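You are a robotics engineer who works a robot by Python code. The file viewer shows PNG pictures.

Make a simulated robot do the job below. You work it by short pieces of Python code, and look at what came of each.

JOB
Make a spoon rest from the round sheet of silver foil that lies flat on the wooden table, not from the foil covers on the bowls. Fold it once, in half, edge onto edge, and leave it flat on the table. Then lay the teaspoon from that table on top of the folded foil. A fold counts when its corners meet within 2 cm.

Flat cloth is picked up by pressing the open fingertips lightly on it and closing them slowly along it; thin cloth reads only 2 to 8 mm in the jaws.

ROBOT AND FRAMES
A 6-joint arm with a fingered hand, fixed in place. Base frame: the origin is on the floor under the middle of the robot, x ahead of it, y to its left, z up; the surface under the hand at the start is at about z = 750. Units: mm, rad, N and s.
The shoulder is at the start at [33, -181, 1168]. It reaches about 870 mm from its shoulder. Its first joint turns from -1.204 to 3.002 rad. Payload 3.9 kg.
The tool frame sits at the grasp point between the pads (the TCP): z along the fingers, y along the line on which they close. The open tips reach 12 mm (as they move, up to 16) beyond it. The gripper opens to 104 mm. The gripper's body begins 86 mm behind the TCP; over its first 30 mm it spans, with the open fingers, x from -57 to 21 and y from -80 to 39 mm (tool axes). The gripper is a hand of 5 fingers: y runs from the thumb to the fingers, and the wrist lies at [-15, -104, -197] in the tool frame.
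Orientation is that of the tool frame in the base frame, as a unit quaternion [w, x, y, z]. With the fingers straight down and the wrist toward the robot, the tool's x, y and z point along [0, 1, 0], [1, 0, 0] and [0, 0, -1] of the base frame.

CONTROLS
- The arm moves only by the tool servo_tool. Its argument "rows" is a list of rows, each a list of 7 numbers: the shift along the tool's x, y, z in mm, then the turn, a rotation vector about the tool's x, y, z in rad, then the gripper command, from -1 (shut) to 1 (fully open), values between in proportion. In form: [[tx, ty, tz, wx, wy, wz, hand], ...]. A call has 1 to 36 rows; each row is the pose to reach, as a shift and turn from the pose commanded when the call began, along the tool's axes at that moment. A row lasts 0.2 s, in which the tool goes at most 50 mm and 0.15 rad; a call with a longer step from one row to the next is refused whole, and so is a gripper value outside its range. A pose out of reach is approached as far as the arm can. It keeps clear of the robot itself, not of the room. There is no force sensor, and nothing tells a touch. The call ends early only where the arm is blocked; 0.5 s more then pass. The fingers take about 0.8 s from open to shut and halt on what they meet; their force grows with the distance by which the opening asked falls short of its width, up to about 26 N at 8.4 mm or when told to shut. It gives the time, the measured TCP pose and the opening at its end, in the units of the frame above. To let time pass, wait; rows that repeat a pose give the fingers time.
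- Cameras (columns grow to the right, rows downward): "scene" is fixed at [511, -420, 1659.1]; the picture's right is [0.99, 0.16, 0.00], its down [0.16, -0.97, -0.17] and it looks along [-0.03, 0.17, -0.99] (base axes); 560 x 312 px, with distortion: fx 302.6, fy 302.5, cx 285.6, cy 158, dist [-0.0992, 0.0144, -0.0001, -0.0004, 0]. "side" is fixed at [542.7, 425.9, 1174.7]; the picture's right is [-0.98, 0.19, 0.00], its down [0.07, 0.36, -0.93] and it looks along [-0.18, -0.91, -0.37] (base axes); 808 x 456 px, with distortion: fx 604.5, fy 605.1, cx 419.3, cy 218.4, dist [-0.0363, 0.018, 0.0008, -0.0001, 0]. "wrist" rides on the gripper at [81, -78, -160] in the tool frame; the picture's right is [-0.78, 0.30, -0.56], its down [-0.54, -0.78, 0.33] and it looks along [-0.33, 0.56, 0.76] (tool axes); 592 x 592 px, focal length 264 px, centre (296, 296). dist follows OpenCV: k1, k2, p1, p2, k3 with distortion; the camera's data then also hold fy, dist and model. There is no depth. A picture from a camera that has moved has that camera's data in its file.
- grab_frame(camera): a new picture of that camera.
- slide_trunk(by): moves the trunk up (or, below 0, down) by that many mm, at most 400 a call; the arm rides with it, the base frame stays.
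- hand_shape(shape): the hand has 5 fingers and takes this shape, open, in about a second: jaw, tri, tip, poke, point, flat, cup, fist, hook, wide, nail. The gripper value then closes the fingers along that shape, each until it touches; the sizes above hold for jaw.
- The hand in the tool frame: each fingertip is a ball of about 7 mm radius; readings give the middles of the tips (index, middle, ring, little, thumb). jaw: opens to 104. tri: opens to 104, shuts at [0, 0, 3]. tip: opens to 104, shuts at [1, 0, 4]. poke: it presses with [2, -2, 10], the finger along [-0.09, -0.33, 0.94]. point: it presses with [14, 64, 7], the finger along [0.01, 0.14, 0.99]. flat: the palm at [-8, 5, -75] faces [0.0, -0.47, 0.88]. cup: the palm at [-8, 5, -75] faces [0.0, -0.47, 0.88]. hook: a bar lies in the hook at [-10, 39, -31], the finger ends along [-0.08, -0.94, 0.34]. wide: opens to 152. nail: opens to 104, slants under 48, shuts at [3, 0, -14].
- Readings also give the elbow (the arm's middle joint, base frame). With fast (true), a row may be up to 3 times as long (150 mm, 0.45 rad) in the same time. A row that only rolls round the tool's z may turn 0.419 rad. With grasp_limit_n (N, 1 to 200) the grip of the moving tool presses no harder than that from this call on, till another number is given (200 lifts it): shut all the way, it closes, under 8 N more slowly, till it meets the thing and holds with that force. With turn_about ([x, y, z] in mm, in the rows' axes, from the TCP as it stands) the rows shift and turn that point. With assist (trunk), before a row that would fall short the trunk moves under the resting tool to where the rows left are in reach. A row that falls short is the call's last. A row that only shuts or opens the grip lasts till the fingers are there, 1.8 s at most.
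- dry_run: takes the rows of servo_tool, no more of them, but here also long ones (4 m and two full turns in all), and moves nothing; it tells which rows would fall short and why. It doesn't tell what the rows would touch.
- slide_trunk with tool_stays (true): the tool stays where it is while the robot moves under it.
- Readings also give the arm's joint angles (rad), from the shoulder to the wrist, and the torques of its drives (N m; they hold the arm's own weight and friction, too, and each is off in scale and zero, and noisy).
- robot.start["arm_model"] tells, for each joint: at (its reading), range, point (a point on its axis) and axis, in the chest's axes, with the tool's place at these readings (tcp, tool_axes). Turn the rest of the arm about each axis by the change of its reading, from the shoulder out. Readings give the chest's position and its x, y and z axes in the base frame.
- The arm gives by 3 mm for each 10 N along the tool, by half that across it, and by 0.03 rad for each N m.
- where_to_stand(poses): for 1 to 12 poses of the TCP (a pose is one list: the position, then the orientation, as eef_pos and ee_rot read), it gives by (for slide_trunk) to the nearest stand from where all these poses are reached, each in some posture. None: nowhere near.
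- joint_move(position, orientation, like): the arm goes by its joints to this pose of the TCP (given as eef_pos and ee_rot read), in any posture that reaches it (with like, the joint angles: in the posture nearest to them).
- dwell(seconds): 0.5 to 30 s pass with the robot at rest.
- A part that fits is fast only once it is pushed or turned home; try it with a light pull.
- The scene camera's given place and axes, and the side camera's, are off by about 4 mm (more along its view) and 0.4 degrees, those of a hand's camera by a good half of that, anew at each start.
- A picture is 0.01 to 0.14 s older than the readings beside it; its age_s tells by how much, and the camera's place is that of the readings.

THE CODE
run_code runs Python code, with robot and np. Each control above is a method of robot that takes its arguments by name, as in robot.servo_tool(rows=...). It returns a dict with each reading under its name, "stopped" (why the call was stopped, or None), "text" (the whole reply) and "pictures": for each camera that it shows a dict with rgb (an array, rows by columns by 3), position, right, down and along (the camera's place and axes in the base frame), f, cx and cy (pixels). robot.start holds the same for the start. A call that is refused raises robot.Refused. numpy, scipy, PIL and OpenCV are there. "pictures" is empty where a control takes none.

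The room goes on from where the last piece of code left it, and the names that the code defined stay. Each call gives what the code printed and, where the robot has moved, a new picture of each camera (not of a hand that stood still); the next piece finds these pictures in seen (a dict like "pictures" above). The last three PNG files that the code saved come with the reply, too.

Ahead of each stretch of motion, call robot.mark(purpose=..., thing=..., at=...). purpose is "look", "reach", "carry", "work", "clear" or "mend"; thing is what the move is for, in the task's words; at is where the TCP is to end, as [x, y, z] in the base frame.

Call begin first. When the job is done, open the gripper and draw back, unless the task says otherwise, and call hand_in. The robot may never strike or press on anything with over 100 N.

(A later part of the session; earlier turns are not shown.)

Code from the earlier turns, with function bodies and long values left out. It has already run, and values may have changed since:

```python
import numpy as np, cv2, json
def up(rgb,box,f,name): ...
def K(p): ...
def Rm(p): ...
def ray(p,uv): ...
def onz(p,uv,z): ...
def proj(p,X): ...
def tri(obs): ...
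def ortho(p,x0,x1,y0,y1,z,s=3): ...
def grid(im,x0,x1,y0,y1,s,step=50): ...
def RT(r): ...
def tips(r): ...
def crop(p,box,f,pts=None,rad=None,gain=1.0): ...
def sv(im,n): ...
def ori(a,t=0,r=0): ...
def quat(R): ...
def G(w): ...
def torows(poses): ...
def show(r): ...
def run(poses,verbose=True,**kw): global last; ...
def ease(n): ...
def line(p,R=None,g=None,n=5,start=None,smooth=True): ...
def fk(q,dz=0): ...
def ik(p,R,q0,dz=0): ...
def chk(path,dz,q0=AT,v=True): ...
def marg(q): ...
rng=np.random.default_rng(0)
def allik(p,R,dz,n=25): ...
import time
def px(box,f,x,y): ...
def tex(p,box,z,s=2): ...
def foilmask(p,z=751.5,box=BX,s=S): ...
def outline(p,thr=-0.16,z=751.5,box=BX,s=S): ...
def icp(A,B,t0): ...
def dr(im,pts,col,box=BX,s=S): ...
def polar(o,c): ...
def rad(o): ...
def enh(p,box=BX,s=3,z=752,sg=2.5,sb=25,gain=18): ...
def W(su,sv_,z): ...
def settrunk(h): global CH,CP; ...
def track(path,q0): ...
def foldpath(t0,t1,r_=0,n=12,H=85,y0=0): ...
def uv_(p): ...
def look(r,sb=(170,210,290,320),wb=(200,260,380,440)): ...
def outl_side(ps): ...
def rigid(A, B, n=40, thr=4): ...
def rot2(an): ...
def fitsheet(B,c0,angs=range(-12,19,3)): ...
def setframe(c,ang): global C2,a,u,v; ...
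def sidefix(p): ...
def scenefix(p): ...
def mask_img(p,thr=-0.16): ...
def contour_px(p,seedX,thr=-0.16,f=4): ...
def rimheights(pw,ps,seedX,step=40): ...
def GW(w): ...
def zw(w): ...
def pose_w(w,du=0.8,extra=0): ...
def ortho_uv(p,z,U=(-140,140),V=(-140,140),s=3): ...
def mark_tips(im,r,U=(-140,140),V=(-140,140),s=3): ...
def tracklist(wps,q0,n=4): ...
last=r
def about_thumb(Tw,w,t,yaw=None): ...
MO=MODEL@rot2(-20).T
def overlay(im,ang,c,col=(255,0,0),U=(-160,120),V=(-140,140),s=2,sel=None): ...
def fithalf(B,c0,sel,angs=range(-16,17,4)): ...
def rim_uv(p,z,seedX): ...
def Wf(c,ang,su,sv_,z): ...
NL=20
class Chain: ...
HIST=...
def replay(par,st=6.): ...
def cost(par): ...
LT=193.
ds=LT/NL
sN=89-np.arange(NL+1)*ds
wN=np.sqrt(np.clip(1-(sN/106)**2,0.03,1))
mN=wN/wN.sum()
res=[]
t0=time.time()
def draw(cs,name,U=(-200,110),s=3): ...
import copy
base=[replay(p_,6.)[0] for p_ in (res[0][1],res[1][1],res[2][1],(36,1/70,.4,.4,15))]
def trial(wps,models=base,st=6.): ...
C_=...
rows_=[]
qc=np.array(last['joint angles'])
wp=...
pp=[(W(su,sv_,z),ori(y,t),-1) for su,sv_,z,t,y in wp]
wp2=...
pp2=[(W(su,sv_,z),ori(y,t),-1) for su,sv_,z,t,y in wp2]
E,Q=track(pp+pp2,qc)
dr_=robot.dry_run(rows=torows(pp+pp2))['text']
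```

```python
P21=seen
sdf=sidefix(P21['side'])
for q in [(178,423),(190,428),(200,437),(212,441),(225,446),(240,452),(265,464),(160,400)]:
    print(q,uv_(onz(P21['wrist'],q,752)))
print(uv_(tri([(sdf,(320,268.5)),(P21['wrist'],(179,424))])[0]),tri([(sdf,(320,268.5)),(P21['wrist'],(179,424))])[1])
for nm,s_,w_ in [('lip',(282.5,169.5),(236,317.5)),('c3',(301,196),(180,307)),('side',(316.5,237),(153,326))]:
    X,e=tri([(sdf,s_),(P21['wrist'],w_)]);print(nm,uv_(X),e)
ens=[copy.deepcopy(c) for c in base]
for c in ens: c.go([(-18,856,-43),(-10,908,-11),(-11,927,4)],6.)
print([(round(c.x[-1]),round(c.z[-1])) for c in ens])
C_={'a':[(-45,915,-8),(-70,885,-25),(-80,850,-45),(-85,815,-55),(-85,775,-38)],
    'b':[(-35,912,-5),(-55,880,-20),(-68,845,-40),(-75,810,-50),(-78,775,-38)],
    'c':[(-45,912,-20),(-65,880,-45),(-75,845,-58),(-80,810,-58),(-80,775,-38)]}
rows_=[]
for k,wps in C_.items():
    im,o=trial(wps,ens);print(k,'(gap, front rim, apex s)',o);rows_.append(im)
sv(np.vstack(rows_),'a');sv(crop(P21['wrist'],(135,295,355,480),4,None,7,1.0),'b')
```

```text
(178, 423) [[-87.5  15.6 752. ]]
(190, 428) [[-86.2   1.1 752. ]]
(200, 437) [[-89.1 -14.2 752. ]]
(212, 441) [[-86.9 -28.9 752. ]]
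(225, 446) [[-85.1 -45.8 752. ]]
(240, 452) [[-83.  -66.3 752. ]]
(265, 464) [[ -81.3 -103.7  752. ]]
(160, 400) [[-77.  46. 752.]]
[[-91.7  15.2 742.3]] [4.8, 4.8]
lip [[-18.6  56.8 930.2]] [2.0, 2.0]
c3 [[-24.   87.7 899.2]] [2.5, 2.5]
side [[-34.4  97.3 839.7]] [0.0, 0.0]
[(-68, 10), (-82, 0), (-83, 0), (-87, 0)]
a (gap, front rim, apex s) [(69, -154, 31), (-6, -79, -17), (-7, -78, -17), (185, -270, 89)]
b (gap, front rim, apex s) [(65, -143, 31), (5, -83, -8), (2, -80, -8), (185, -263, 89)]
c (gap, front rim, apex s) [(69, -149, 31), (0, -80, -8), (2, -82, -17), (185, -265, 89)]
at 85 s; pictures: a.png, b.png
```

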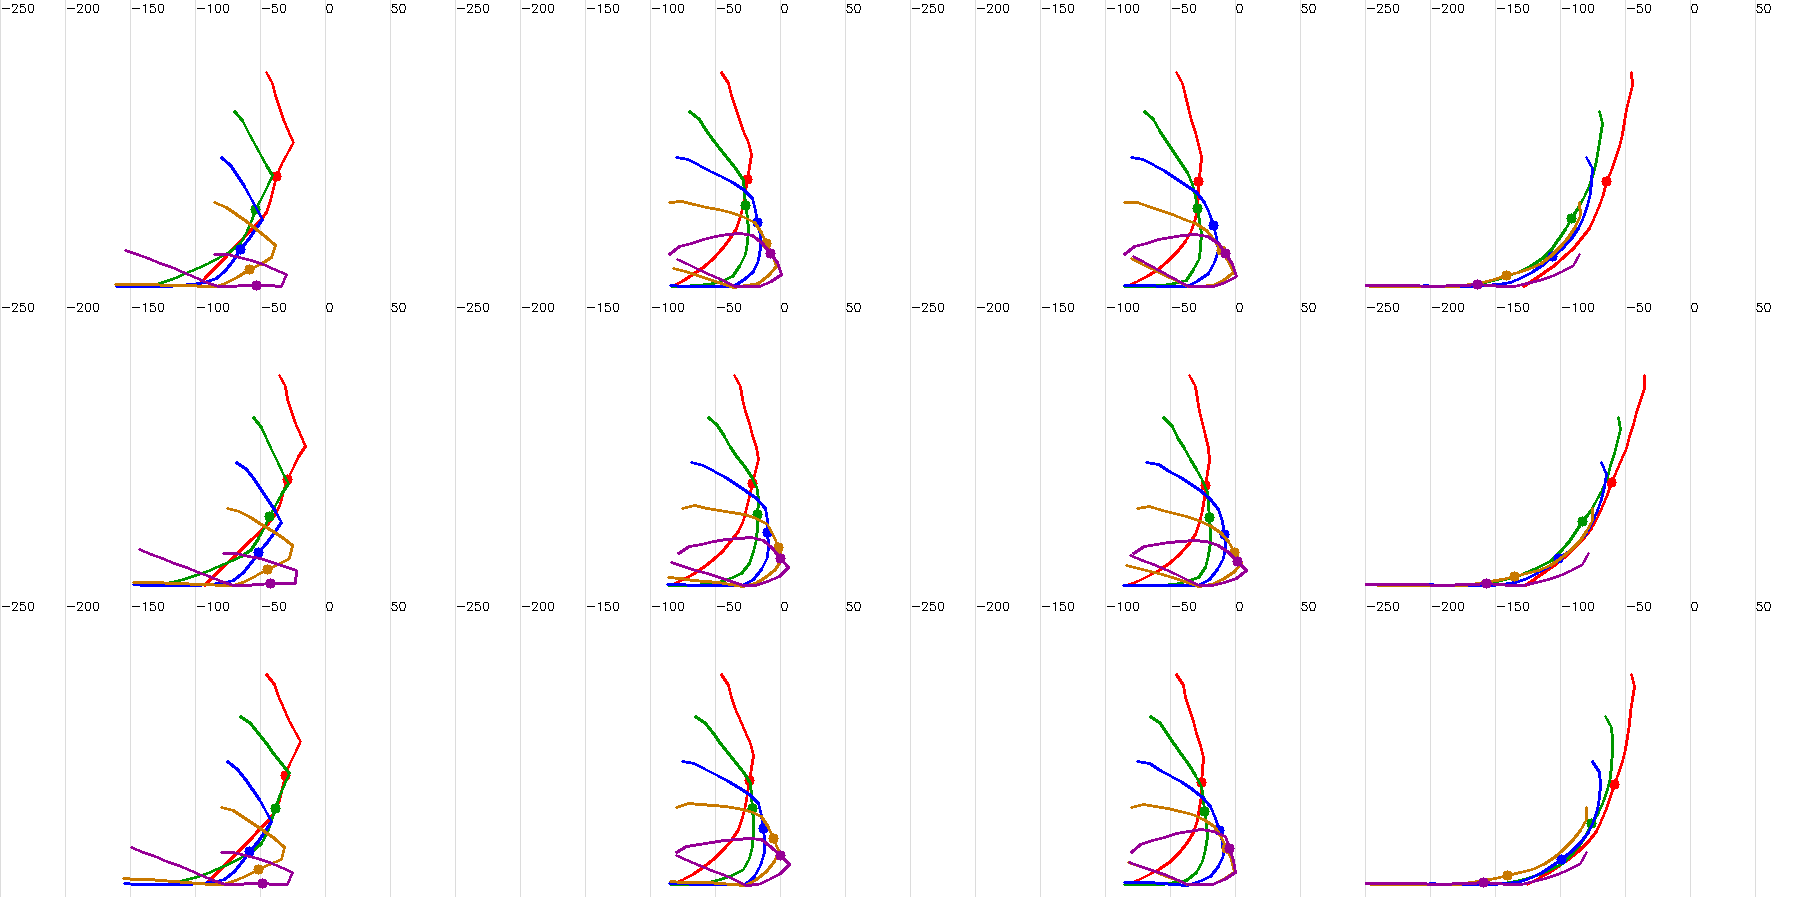

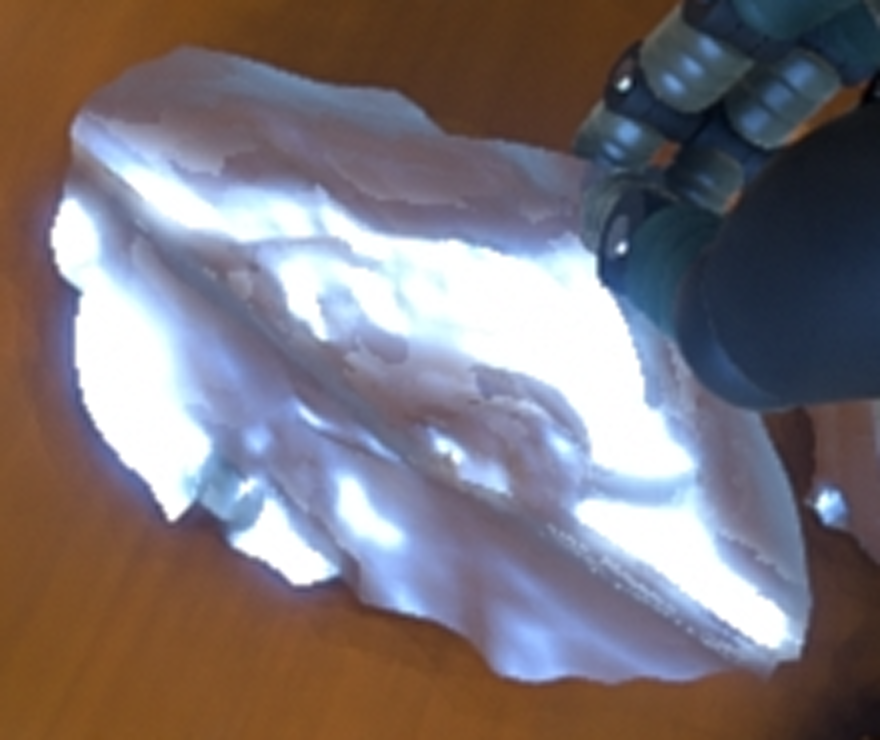

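```python
C_={'d':[(-30,941,-8),(-48,942,-18),(-60,922,-22),(-70,885,-35),(-76,845,-50),(-80,810,-52),(-80,775,-38)],
    'e':[(-30,941,-10),(-52,944,-25),(-66,925,-28),(-76,885,-40),(-80,845,-55),(-82,810,-55),(-82,775,-38)]}
rows_=[]
for k,wps in C_.items():
    im,o=trial(wps,ens);print(k,'(gap, front rim, apex s)',o);rows_.append(im)
sv(np.vstack(rows_),'a')
```

```text
d (gap, front rim, apex s) [(70, -150, 31), (8, -88, -8), (-27, -53, -17), (-38, -42, -17)]
e (gap, front rim, apex s) [(74, -156, 31), (-2, -80, -17), (-13, -69, -17), (-11, -71, -17)]
at 85 s; pictures: a.png
```

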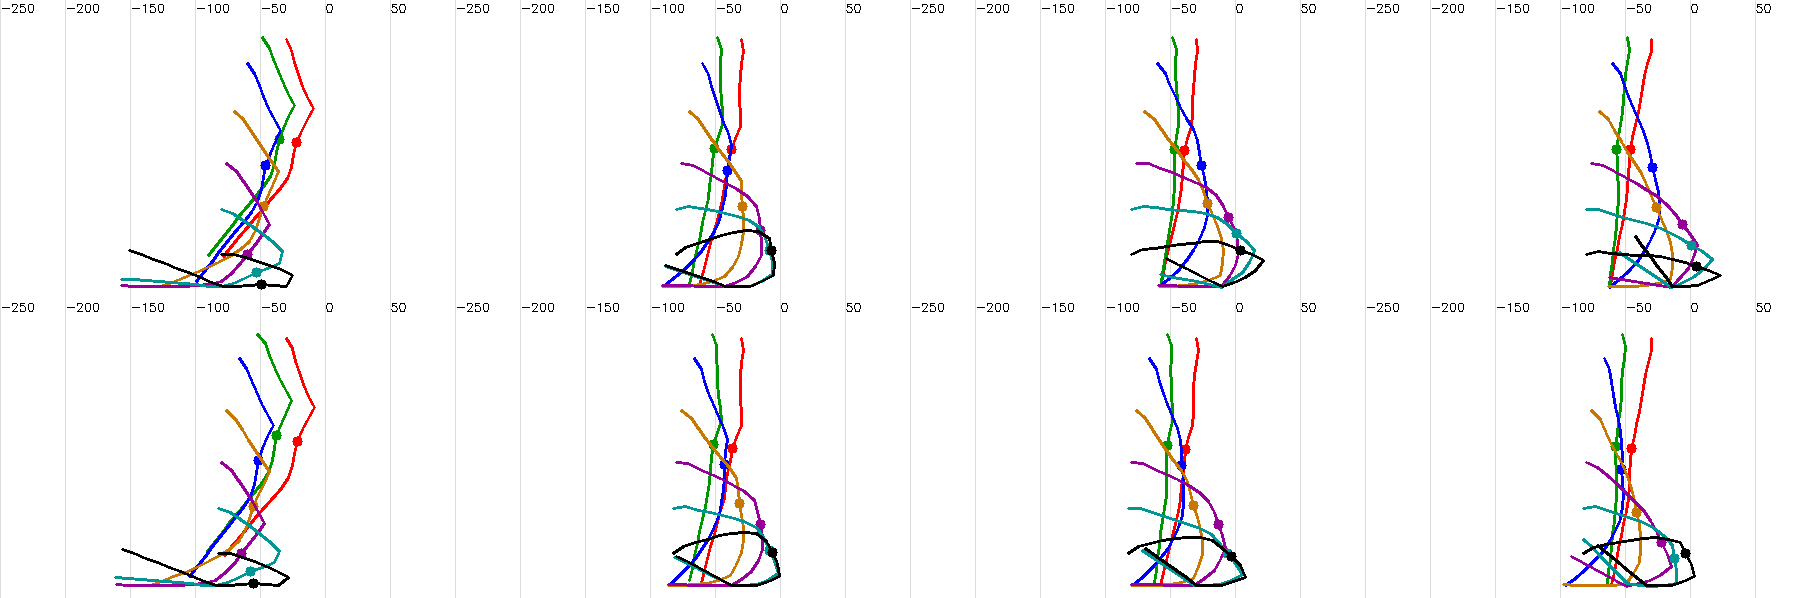

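```python
wp=[(-15,12,931,1,41.5),(-25,11,935,-4,41),(-36,10,933,-10,40.5),(-44,9,924,-15,40),(-51,8,911,-21,39.5),(-57,7,898,-27,39),(-62,7,887,-32,38.5),(-64,7,882,-34,38.5)]
pp=[(W(su,sv_,z),ori(y,t),-1) for su,sv_,z,t,y in wp]
robot.mark(purpose='work',thing='fold the round foil in half',at=pp[-1][0].round(1).tolist())
r=run(pp);print(uv_(tips(r)))
time.sleep(1)
ps,pw=look(r,(220,140,400,310),(0,230,450,592))
```

```text
t 87.3 stopped None pos [ 564.8 -431.6  882.2] err [-1.3  0.4  0.2] roterr(deg) [0.1 0.4 0.2] w 2.8
 tips tool [[6.3, 7.7, 4.1], [-11.1, 5.3, 1.9], [-26.8, 1.6, -0.2], [-42.2, 3.9, -12.0], [0.5, -2.0, 0.1]]
 tips world [[567.6, -421.3, 883.1], [576.0, -436.9, 883.5], [582.5, -451.8, 883.1], [588.6, -466.7, 894.1], [563.2, -432.2, 881.0]]
 q [-0.101, 1.66, 0.0, 1.48, 0.007, 0.723, 1.415] tau [9.48, 12.72, -0.31, -2.64, 1.0, 0.17, -0.04]
[[-56.5  14.8 883.1]
 [-58.9  -2.8 883.5]
 [-62.4 -18.7 883.1]
 [-66.3 -34.3 894.1]
 [-66.5   8.5 881. ]]
at 87 s; pictures: scene, wrist, side, a.png, b.png
```

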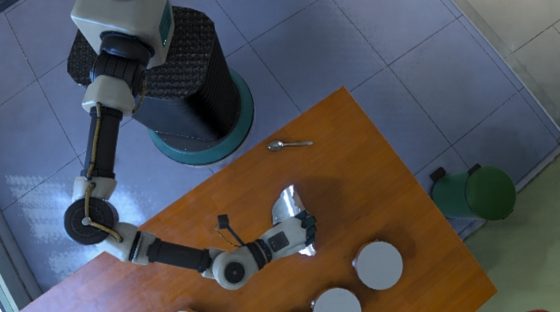

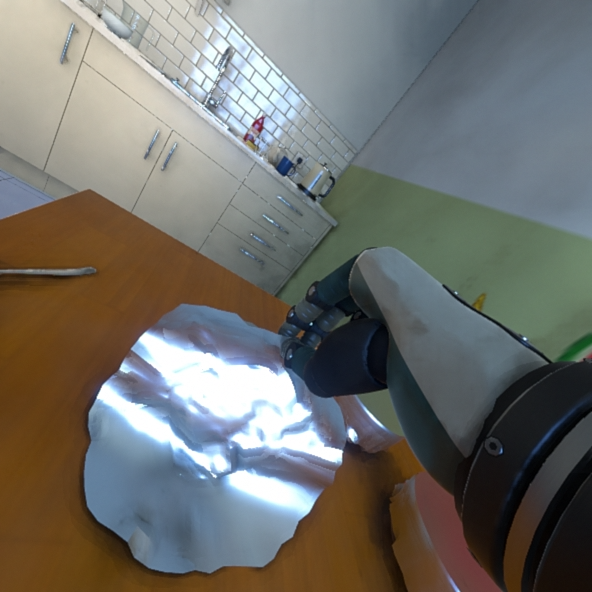

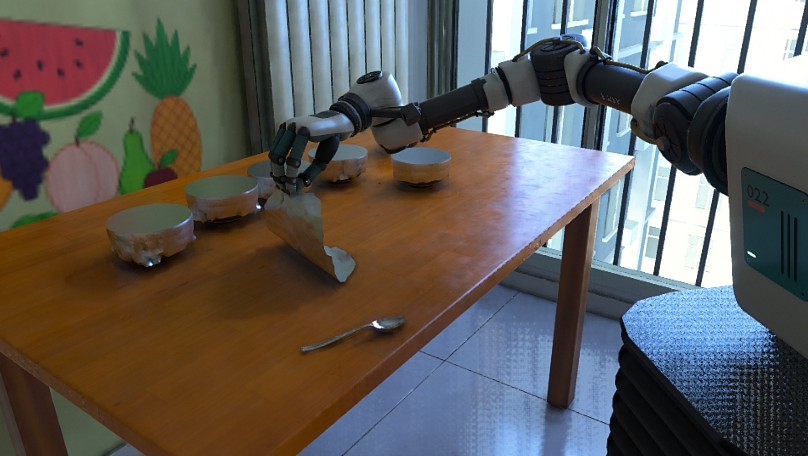

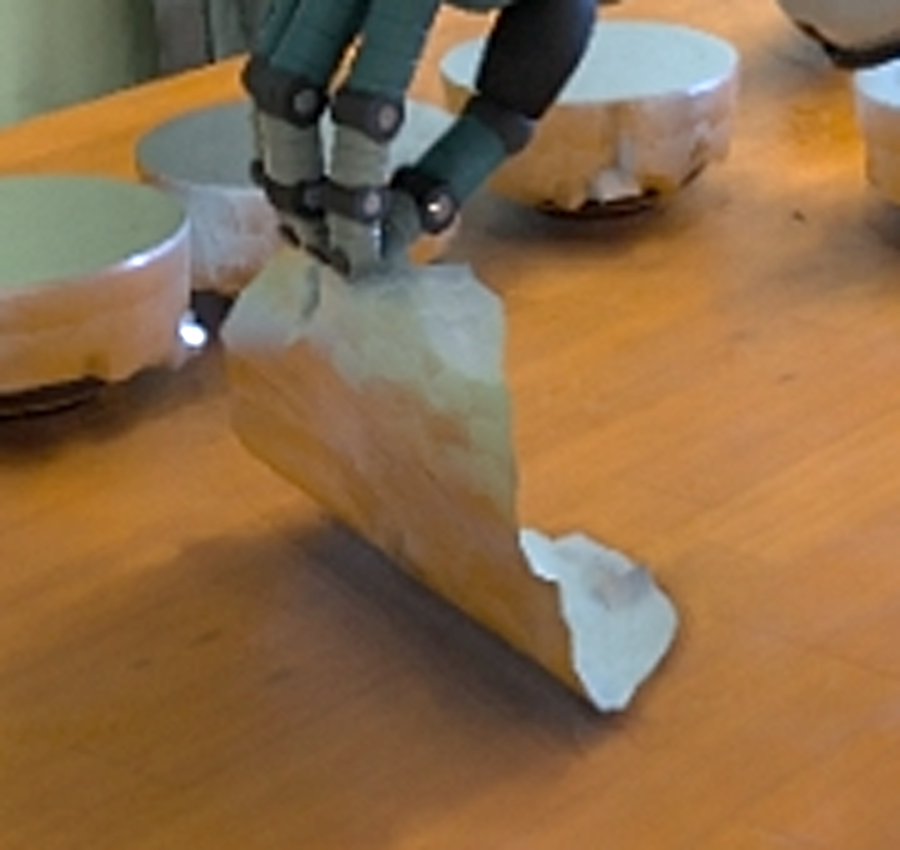

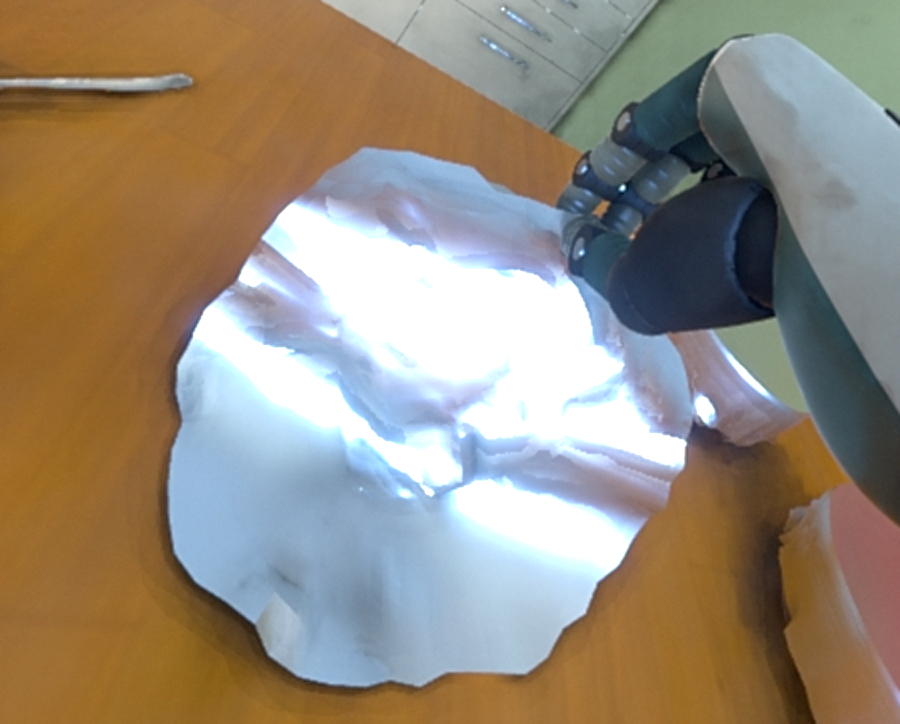

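```python
P22=seen
def fitbase(P_,seedX,c0,smax=-55,z=755):
    out={}
    for nm,p in (('wrist',P_['wrist']),('side',sidefix(P_['side']))):
        cw=contour_px(p,seedX)
        if cw is None: continue
        h_,w_=p['rgb'].shape[:2];cw=cw[(cw[:,0]>2)&(cw[:,0]<w_-3)&(cw[:,1]>2)&(cw[:,1]<h_-3)]
        rr_=ray(p,cw);cw=cw[rr_[:,2]<-0.1]
        out[nm]=fithalf(uv_(onz(p,cw,z))[:,:2],c0,MO[:,0]<smax)
        f=out[nm];print(nm,f,'landing',rot2(f[1])@[-100,6]+f[2],'rim',rot2(f[1])@[-105,6]+f[2])
    return out
fb=fitbase(P22,W(-100,20,755),[-25,5])
f=fb['wrist'];UU=(-190,90)
sv(np.hstack([overlay(ortho_uv(p,755,UU,s=2),f[1],f[2],U=UU) for p in (P22['wrist'],scenefix(P22['scene']))]),'a')
```

```text
wrist (0.76, -9.1, array([-46.3,  -3. ])) landing [-144.1   18.8] rim [-149.    19.5]
at 87 s; pictures: a.png
```

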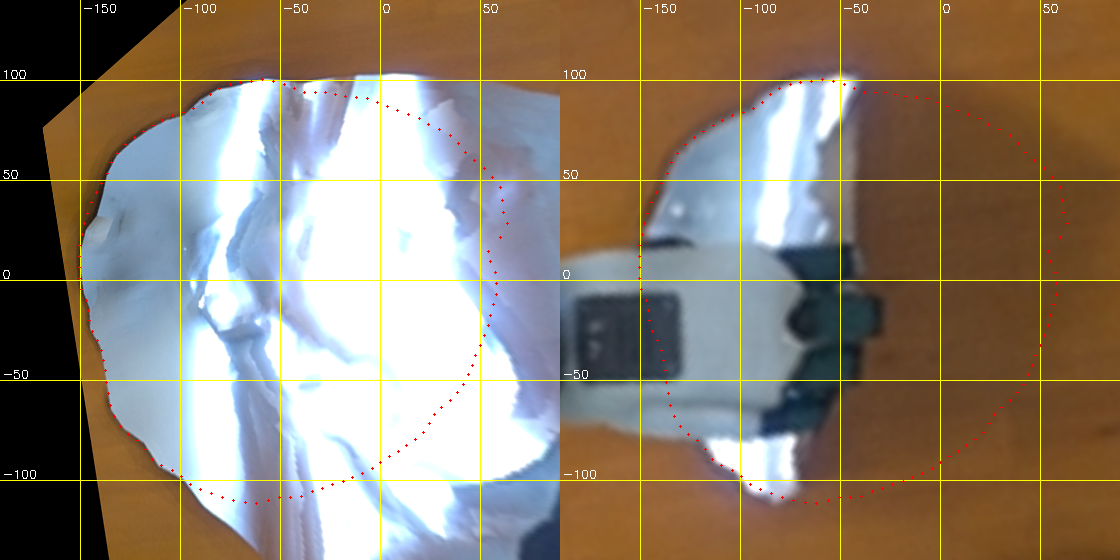

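```python
HIST=HIST[:4]+[[(-18,856,-43),(-10,908,-11),(-11,927,4)],[(-26,935,-4),(-45,924,-15),(-65,882,-34)]]
def replay2(par,st=8.):
    c=Chain(*par);o=[]
    for i,h in enumerate(HIST):
        c.go(h,st);x=list(c.obs())
        if i==4: x=[c.x[-1],c.z[-1],0]
        o.append(x)
    return c,np.array(o)
OBS=np.array([[-102,np.nan,8],[1,np.nan,15],[-31,-1,28],[-50,-8,14.],[-88,1,0],[-46,-46,np.nan]])
def cost2(par):
    c,o=replay2(par);d=(o-OBS)*[1,1,.5];return np.nansum(d*d),par,o,c
res2=[];t0=time.time()
while time.time()-t0<200:
    if len(res2)<35: par=(rng.uniform(12,32),1/rng.uniform(40,140),rng.uniform(.12,.42),rng.uniform(.25,.6),rng.uniform(-10,35))
    else:
        res2.sort(key=lambda x:x[0]);b_=res2[rng.integers(4)][1]
        par=(b_[0]*np.exp(rng.normal()*.12),b_[1]*np.exp(rng.normal()*.15),b_[2]*np.exp(rng.normal()*.12),float(np.clip(b_[3]+rng.normal()*.06,.15,.8)),b_[4]+rng.normal()*6)
    res2.append(cost2(par))
res2.sort(key=lambda x:x[0]);print(len(res2))
for cst,par,o,c in res2[:8]: print(round(cst),round(par[0]),round(1/par[1]),np.round(par[2:],2).tolist(),o.round(0).astype(int).tolist())
```

```text
91
432 16 46 [0.37, 0.72, 17.82] [[-102, -37, 6], [-5, 57, 14], [-29, -9, 19], [-45, -17, 5], [-81, 0, 0], [-44, -57, 44]]
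435 19 43 [0.42, 0.6, 12.15] [[-102, -37, 7], [-5, 57, 14], [-28, -9, 19], [-48, -17, 6], [-83, 0, 0], [-42, -58, 43]]
440 15 47 [0.34, 0.44, -20.3] [[-103, -37, 8], [-5, 57, 14], [-28, -9, 20], [-47, -17, 6], [-80, 0, 0], [-44, -57, 44]]
444 18 53 [0.4, 0.7, 21.81] [[-104, -37, 8], [-6, 57, 16], [-35, -10, 21], [-49, -19, 6], [-83, 0, 0], [-46, -57, 45]]
446 17 58 [0.38, 0.56, 6.13] [[-104, -37, 9], [-6, 57, 16], [-35, -10, 22], [-43, -17, 6], [-80, 0, 0], [-46, -54, 46]]
452 17 54 [0.4, 0.6, 2.18] [[-104, -37, 8], [-6, 57, 15], [-33, -10, 21], [-40, -15, 5], [-79, 0, 0], [-44, -53, 46]]
471 17 56 [0.36, 0.59, 0.27] [[-104, -37, 9], [-6, 57, 15], [-35, -10, 22], [-50, -19, 6], [-81, 0, 0], [-47, -57, 45]]
483 12 50 [0.29, 0.5, -21.23] [[-103, -37, 7], [-4, 57, 13], [-28, -9, 19], [-44, -16, 5], [-77, 0, 0], [-44, -57, 45]]
at 87 s; pictures: none, as the robot has not moved
```

```python
import inspect
P={c:robot.grab_frame(camera=c)['pictures'][c] for c in ['scene','side','wrist']}
sv(crop(P['side'],(150,150,330,330),5,None,7,1.6),'a')
sv(P['wrist']['rgb'],'b')
sv(cv2.resize(P['scene']['rgb'],None,fx=2,fy=2,interpolation=cv2.INTER_CUBIC),'c')
print(HIST)
print([m for m in dir(Chain) if not m.startswith('__')])
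```

```text
[[(-16, 760, 3), (-17.5, 770, 3), (-23.5, 791, 1), (-37, 813, 0)], [(57, 824, 0)], [(42, 842, -11), (15, 853, -23), (-11, 853, -33)], [(0, 852, -53), (-5, 844, -61), (-24, 829, -62)], [(-18, 856, -43), (-10, 908, -11), (-11, 927, 4)], [(-26, 935, -4), (-45, 924, -15), (-65, 882, -34)]]
['go', 'nodes', 'obs', 'step']
at 87 s; pictures: a.png, b.png, c.png
```

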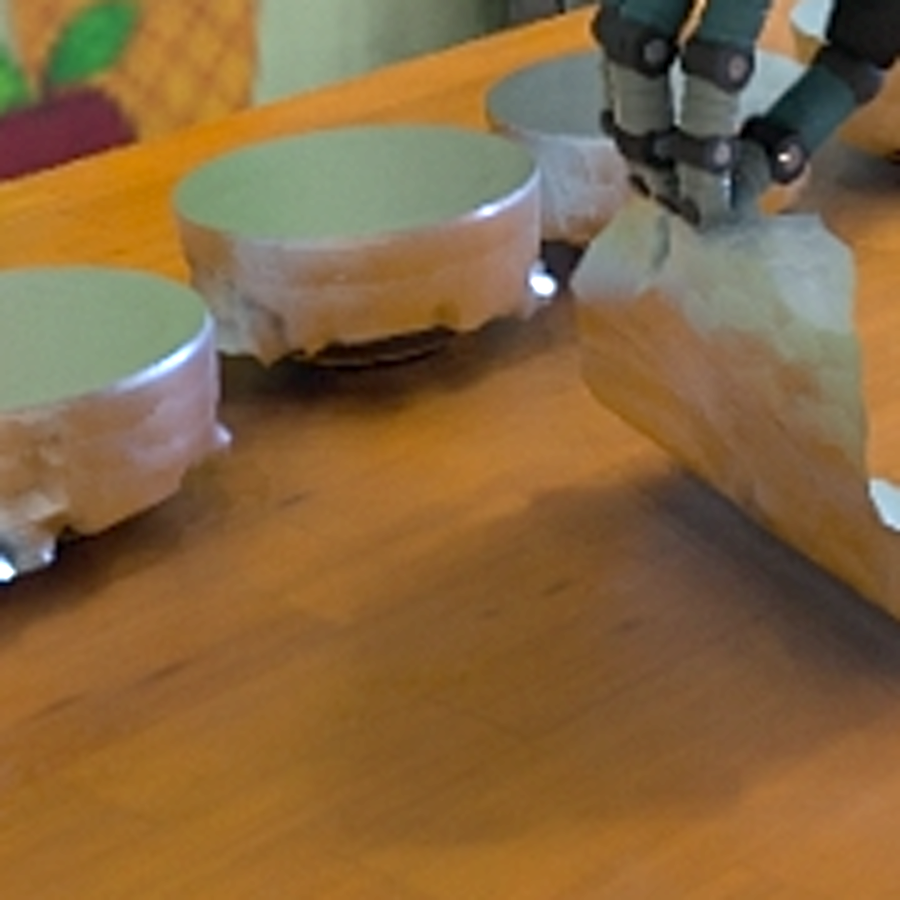

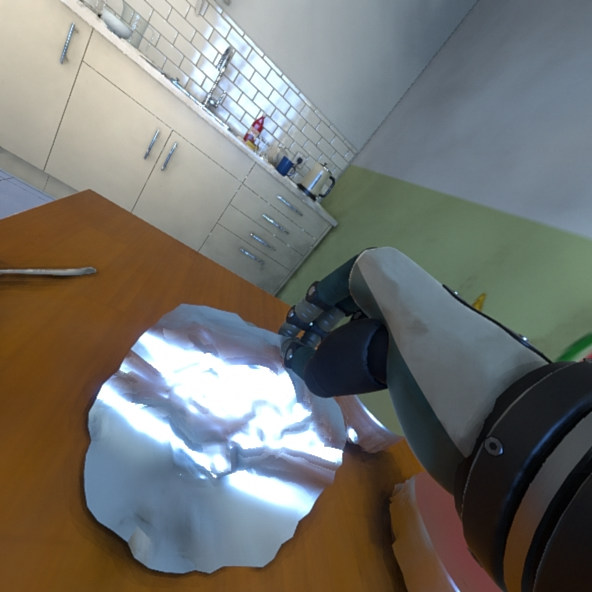

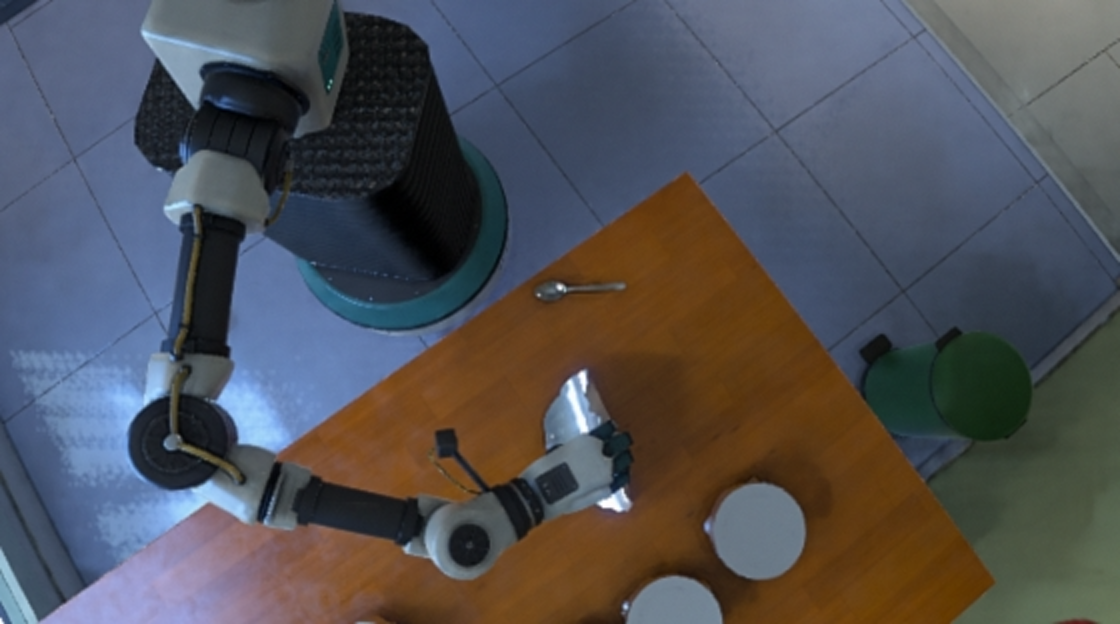

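```python
import time
ms=[x[3] for x in res2[:3]]
t0=time.time()
cands={
 'A':[(-90,860,-50),(-120,830,-55),(-140,800,-45),(-150,775,-35)],
 'B':[(-65,850,-55),(-75,820,-60),(-100,800,-48),(-130,775,-35)],
 'C':[(-90,920,-25),(-120,920,-30),(-135,880,-45),(-145,830,-55),(-150,775,-35)],
 'D':[(-64,882,-60),(-100,870,-62),(-130,830,-60),(-145,800,-48),(-150,775,-35)],
}
ims=[]
for k,w_ in cands.items():
    im,o=trial([(-65,882,-34)]+w_,ms);ims.append(im);print(k,o,round(time.time()-t0))
sv(np.vstack(ims),'a')
```

```text
A [(55, -205, 21), (14, -164, 2), (61, -211, 21)] 4
B [(47, -177, 12), (30, -160, 2), (50, -180, 21)] 8
C [(95, -245, 41), (72, -222, 31), (95, -245, 41)] 12
D [(47, -197, 21), (-6, -144, -8), (61, -211, 21)] 17
at 87 s; pictures: a.png
```

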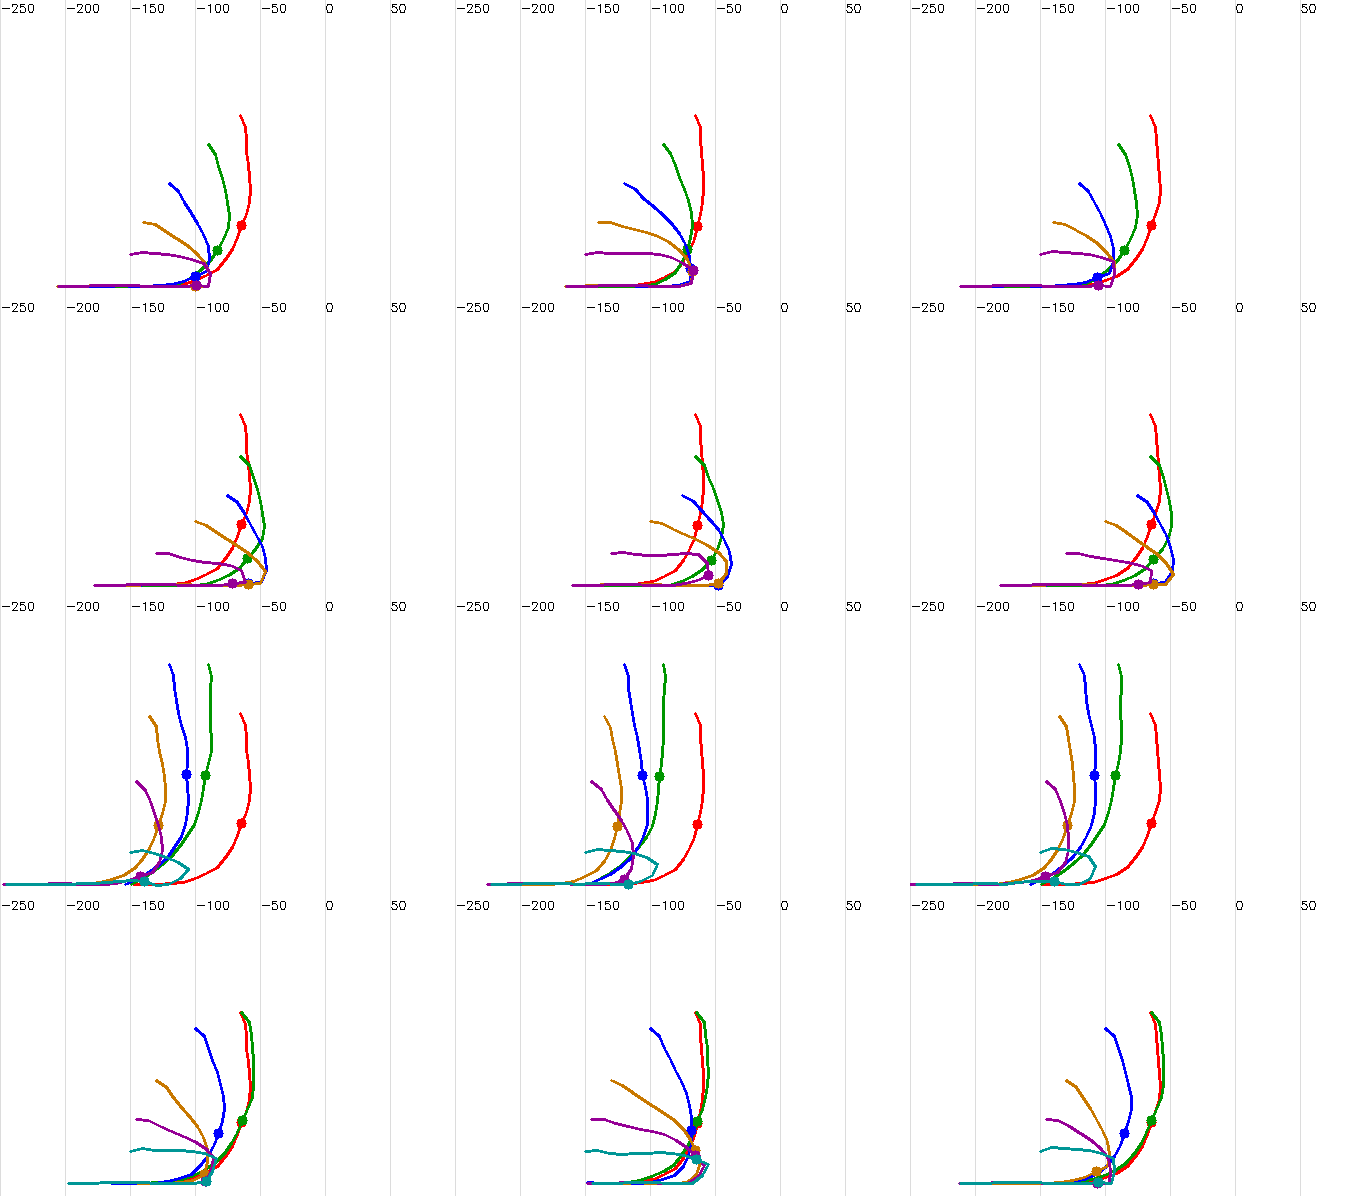

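```python
import os
print(os.cpu_count())
q0=np.array([-0.101,1.66,0,1.48,0.007,0.723,1.415])
print(robot.start['arm_model'])
```

```text
2
{'at': [-0.40003, 2.14623, 0.0, 2.13576, 0.88314, -0.47822, 1.36555], 'range': [[-1.15192, 2.96706], [-0.40143, 2.56563], [0.0, 0.0], [0.03491, 2.51327], [-2.86234, 2.86234], [-2.00713, 2.00713], [-3.00197, 3.00197]], 'point': [[38.5, -107.4, 1.4], [38.5, -177.1, 1.6], [59.4, -260.3, 51.7], [135.8, -454.2, 157.0], [220.4, -432.1, 105.5], [402.3, -352.3, 22.8], [439.2, -352.6, -17.9]], 'axis': [[-0.0003, -1.0, 0.0035], [-0.9215, 0.0017, 0.3884], [0.0, 0.0, 0.0], [0.326, 0.5469, 0.7711], [0.6653, 0.4468, -0.5981], [0.726, -0.2, 0.658], [0.6709, -0.0046, -0.7416]], 'slides': [False, False, False, False, False, False, False], 'tcp': [524.0, -338.5, -164.4], 'tool_axes': [[0.0002, 1.0, -0.0061], [0.996, 0.0003, 0.0895], [0.0895, -0.0061, -0.996]]}
at 87 s; pictures: none, as the robot has not moved
```

```python
t0=time.time()
for h in (-135,-90,-40,20):
    settrunk(h)
    for yaw in (30,38):
        for t,z in ((-15,765),(-28,768),(-40,780),(-60,830)):
            q,e=ik(W(-64,7,882),ori(yaw,-34),q0)
            out=[]
            q,e=ik(W(-80,15,z),ori(yaw,t),q)
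            for uu in range(-80,-221,-20):
                q,e=ik(W(uu,18,z),ori(yaw,t),q);out.append(f'{e:4.0f}/{q[5]:5.2f}')
            print(h,yaw,t,' '.join(out))
settrunk(-135);print(time.time()-t0)
```

```text
-135 30 -15    0/ 0.95    0/ 0.84    5/ 0.71   16/ 0.79   25/ 0.86   34/ 0.94   41/ 1.02   48/ 1.09
-135 30 -28    0/ 0.67    5/ 0.58   15/ 0.67   24/ 0.76   32/ 0.85   39/ 0.94   45/ 1.02   50/ 1.11
-135 30 -40    0/ 0.56    9/ 0.62   18/ 0.72   26/ 0.81   32/ 0.91   38/ 1.00   42/ 1.09   46/ 1.18
-135 30 -60    2/ 0.75   10/ 0.85   17/ 0.95   23/ 1.04   29/ 1.13   33/ 1.22   37/ 1.30   39/ 1.39
-135 38 -15    0/ 0.57    0/ 0.62    0/ 0.70    3/ 0.87   12/ 0.95   21/ 1.02   28/ 1.09   34/ 1.17
-135 38 -28    0/ 0.64    0/ 0.67    0/ 0.78    9/ 0.87   17/ 0.95   23/ 1.03   29/ 1.11   33/ 1.19
-135 38 -40    0/ 0.80    0/ 0.79    1/ 0.83    9/ 0.92   15/ 1.01   20/ 1.09   25/ 1.17   28/ 1.25
-135 38 -60    0/ 0.94    0/ 0.95    0/ 1.01    6/ 1.10   12/ 1.19   16/ 1.27   19/ 1.35   22/ 1.43
-90 30 -15    0/ 0.38    0/ 0.39    0/ 0.42    0/ 0.49    1/ 0.65   11/ 0.72   19/ 0.80   26/ 0.87
-90 30 -28    0/ 0.59    0/ 0.54    0/ 0.52    0/ 0.54    6/ 0.65   13/ 0.74   20/ 0.82   25/ 0.90
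-90 30 -40    0/ 0.87    0/ 0.81    0/ 0.76    0/ 0.70    4/ 0.74   10/ 0.83   15/ 0.92   20/ 1.00
-90 30 -60    0/ 1.31    0/ 1.27    0/ 1.22    0/ 1.16    0/ 1.02    5/ 1.11    9/ 1.19   12/ 1.27
-90 38 -15    0/ 0.59    0/ 0.59    0/ 0.60    0/ 0.63    0/ 0.68    0/ 0.77    6/ 0.89   13/ 0.96
-90 38 -28    0/ 0.79    0/ 0.78    0/ 0.77    0/ 0.77    0/ 0.79    0/ 0.83    5/ 0.92   10/ 1.00
-90 38 -40    0/ 1.05    0/ 1.04    0/ 1.02    0/ 1.02    0/ 1.01    0/ 1.01    0/ 1.02    3/ 1.08
-90 38 -60    0/ 1.47    0/ 1.46    0/ 1.45    0/ 1.44    0/ 1.44    0/ 1.44    0/ 1.44    0/ 1.45
-40 30 -15    0/ 0.59    0/ 0.56    0/ 0.54    0/ 0.53    0/ 0.52    0/ 0.52    0/ 0.54    0/ 0.59
-40 30 -28    0/ 0.87    0/ 0.86    0/ 0.84    0/ 0.82    0/ 0.80    0/ 0.79    0/ 0.78    0/ 0.78
-40 30 -40    9/ 1.08    7/ 1.09    4/ 1.10    2/ 1.11    1/ 1.13    0/ 1.13    0/ 1.13    0/ 1.14
-40 30 -60   21/ 1.38   19/ 1.39   17/ 1.40   15/ 1.41   13/ 1.42   12/ 1.43   11/ 1.45   11/ 1.46
-40 38 -15    0/ 0.73    0/ 0.72    0/ 0.71    0/ 0.71    0/ 0.71    0/ 0.72    0/ 0.74    0/ 0.76
-40 38 -28    6/ 0.94    4/ 0.96    1/ 0.98    0/ 0.99    0/ 1.00    0/ 1.01    0/ 1.02    0/ 1.03
-40 38 -40   20/ 1.08   18/ 1.10   15/ 1.12   14/ 1.13   12/ 1.15   11/ 1.18   10/ 1.20   10/ 1.22
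-40 38 -60   32/ 1.37   29/ 1.39   28/ 1.40   26/ 1.42   25/ 1.43   24/ 1.45   23/ 1.47   23/ 1.49
20 30 -15    0/ 1.00    0/ 0.99    0/ 0.99    0/ 0.99    0/ 0.98    0/ 0.98    0/ 0.97    0/ 0.97
20 30 -28    0/ 0.96    0/ 0.96    0/ 0.97    0/ 0.98    0/ 0.98    0/ 0.99    0/ 1.01    0/ 1.02
20 30 -40    0/ 1.02    0/ 1.03    0/ 1.04    0/ 1.06    0/ 1.07    0/ 1.10    0/ 1.12    0/ 1.15
20 30 -60    0/ 1.19    0/ 1.21    0/ 1.23    0/ 1.25    0/ 1.27    0/ 1.31    0/ 1.34    0/ 1.38
20 38 -15    0/ 1.14    0/ 1.15    0/ 1.15    0/ 1.16    0/ 1.16    0/ 1.16    0/ 1.16    0/ 1.17
20 38 -28    0/ 1.17    0/ 1.18    0/ 1.19    0/ 1.20    0/ 1.21    0/ 1.23    0/ 1.25    0/ 1.27
20 38 -40    0/ 1.28    0/ 1.29    0/ 1.31    0/ 1.33    0/ 1.35    0/ 1.38    0/ 1.41    0/ 1.45
20 38 -60    1/ 1.57    1/ 1.60    0/ 1.63    0/ 1.66    1/ 1.69    1/ 1.72    3/ 1.74    4/ 1.76
15.08594560623169
at 87 s; pictures: none, as the robot has not moved
```

```python
t0=time.time()
ms=[x[3] for x in res2[:3]]
S0=(-65,882,-34)
cands={
 'E':[(-40,900,-62),(-60,880,-62),(-110,860,-62),(-140,825,-60),(-165,800,-48),(-180,775,-35)],
 'F':[(-30,945,0),(-20,950,20),(-25,935,10),(-50,915,-30),(-80,880,-62),(-115,825,-60),(-140,775,-35)],
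 'G':[(-30,945,-20),(-20,950,-20),(-25,935,-30),(-40,915,-62),(-70,880,-62),(-115,825,-60),(-140,775,-35)],
 'H':[(-70,850,-62),(-60,890,-62),(-90,860,-62),(-120,825,-60),(-145,800,-48),(-160,775,-35)],
 'I':[(-80,840,-62),(-60,880,-62),(-100,845,-62),(-90,870,-62),(-130,825,-60),(-155,800,-48),(-170,775,-35)],
}
ims=[]
for k,w_ in cands.items():
    im,o=trial([S0]+w_,ms);ims.append(im[60:]);print(k,o,round(time.time()-t0))
sv(np.vstack(ims),'a')
try:
    import numba;print('numba',numba.__version__)
except Exception as e: print(e)
print(ds,NL,sN.round(),mN.round(3),mN.sum())
```

```text
E [(33, -213, 12), (-38, -142, -27), (78, -258, 31)] 7
F [(12, -152, 2), (-83, -57, -56), (32, -172, 12)] 13
G [(38, -178, 12), (-87, -53, -56), (52, -192, 21)] 20
H [(42, -202, 12), (-3, -157, -8), (81, -241, 31)] 25
I [(44, -214, 12), (1, -171, -8), (75, -245, 31)] 33
No module named 'numba'
9.65 20 [  89.   79.   70.   60.   50.   41.   31.   21.   12.    2.   -8.  -17.  -27.  -36.  -46.  -56.  -65.  -75.  -85.  -94. -104.] [0.  0.  0.  0.  0.1 0.1 0.1 0.1 0.1 0.1 0.1 0.1 0.1 0.1 0.1 0.1 0.  0.  0.  0.  0. ] 1.0
at 87 s; pictures: a.png
```

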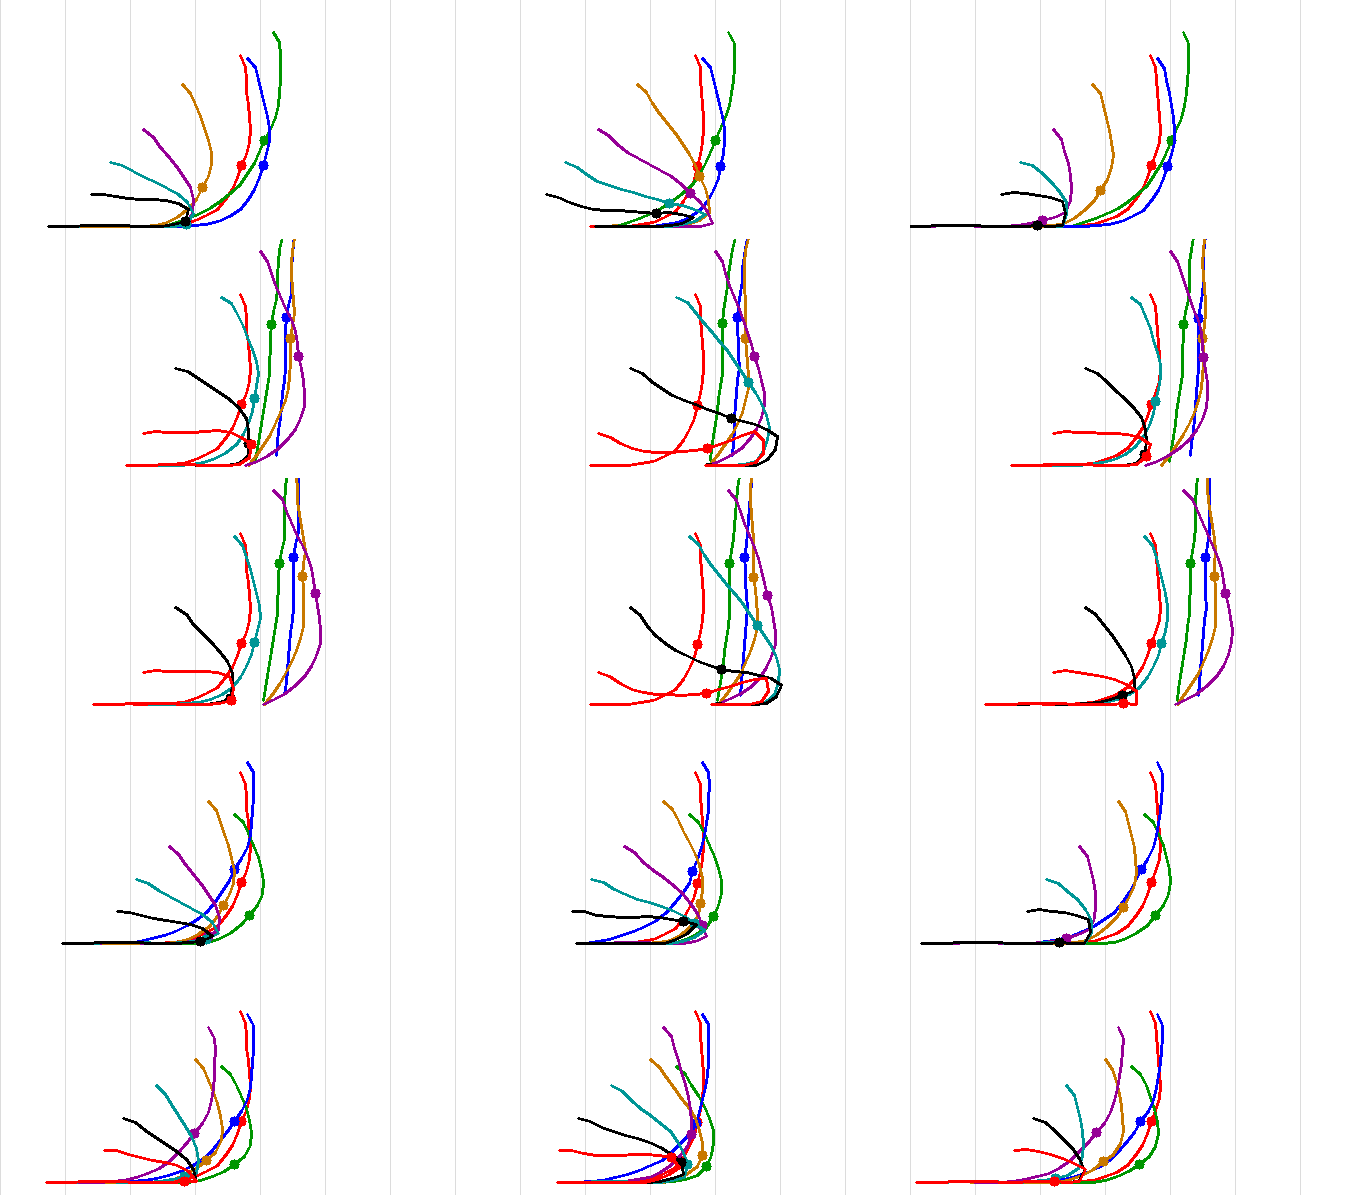

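```python
t0=time.time()
ms5=[x[3] for x in res2[:5]]
hang=[]
for c0 in ms5:
    c=copy.deepcopy(c0);c.go([S0,(-30,925,-15),(0,950,0)],6.);hang.append(c);print(round(c.x[-1]),round(c.z[-1]),end=' | ')
def policy(c0,sched,st=6.):
    c=copy.deepcopy(c0);cs=[(c.x.copy(),c.z.copy())]
    for z,t,d in sched:
        c.go([(c.x[-1]+d,z,t)],st);cs.append((c.x.copy(),c.z.copy()))
    return c,cs
sc={
 'a':[(930,-20,10),(905,-45,5),(870,-62,5),(825,-60,5),(775,-35,10)],
 'b':[(930,0,10),(905,-20,10),(870,-45,5),(825,-60,5),(775,-35,10)],
 'c':[(930,-40,10),(905,-62,5),(870,-62,5),(825,-60,5),(775,-35,10)],
 'd':[(930,0,0),(905,-20,-15),(870,-45,-20),(825,-60,-10),(775,-35,10)],
}
ims=[]
for k,s_ in sc.items():
    row=[];o=[]
    for c0 in hang:
        c,cs=policy(c0,s_);row.append(draw(cs,None,(-150,100),1.1));o.append((round(c.x[0]-c.x[-1]),round(c.x[-1]),round(sN[c.x.argmax()])))
    ims.append(np.hstack(row));print(k,o,round(time.time()-t0))
sv(np.vstack(ims),'a')
```

```text
-18 7 | -17 7 | -14 7 | -22 8 | -25 9 | a [(10, -170, -8), (-15, 2, -8), (20, -191, 2), (9, -92, -17), (45, -271, 12)] 11
b [(9, -193, -8), (-14, -13, -8), (13, -204, 2), (9, -183, -8), (25, -260, 2)] 21
c [(10, -145, -8), (-1, -11, 2), (10, -157, -8), (9, -110, -8), (45, -218, 12)] 31
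d [(10, -236, -8), (1, -9, 12), (9, -239, -8), (9, -92, 12), (10, -280, -8)] 43
at 87 s; pictures: a.png
```

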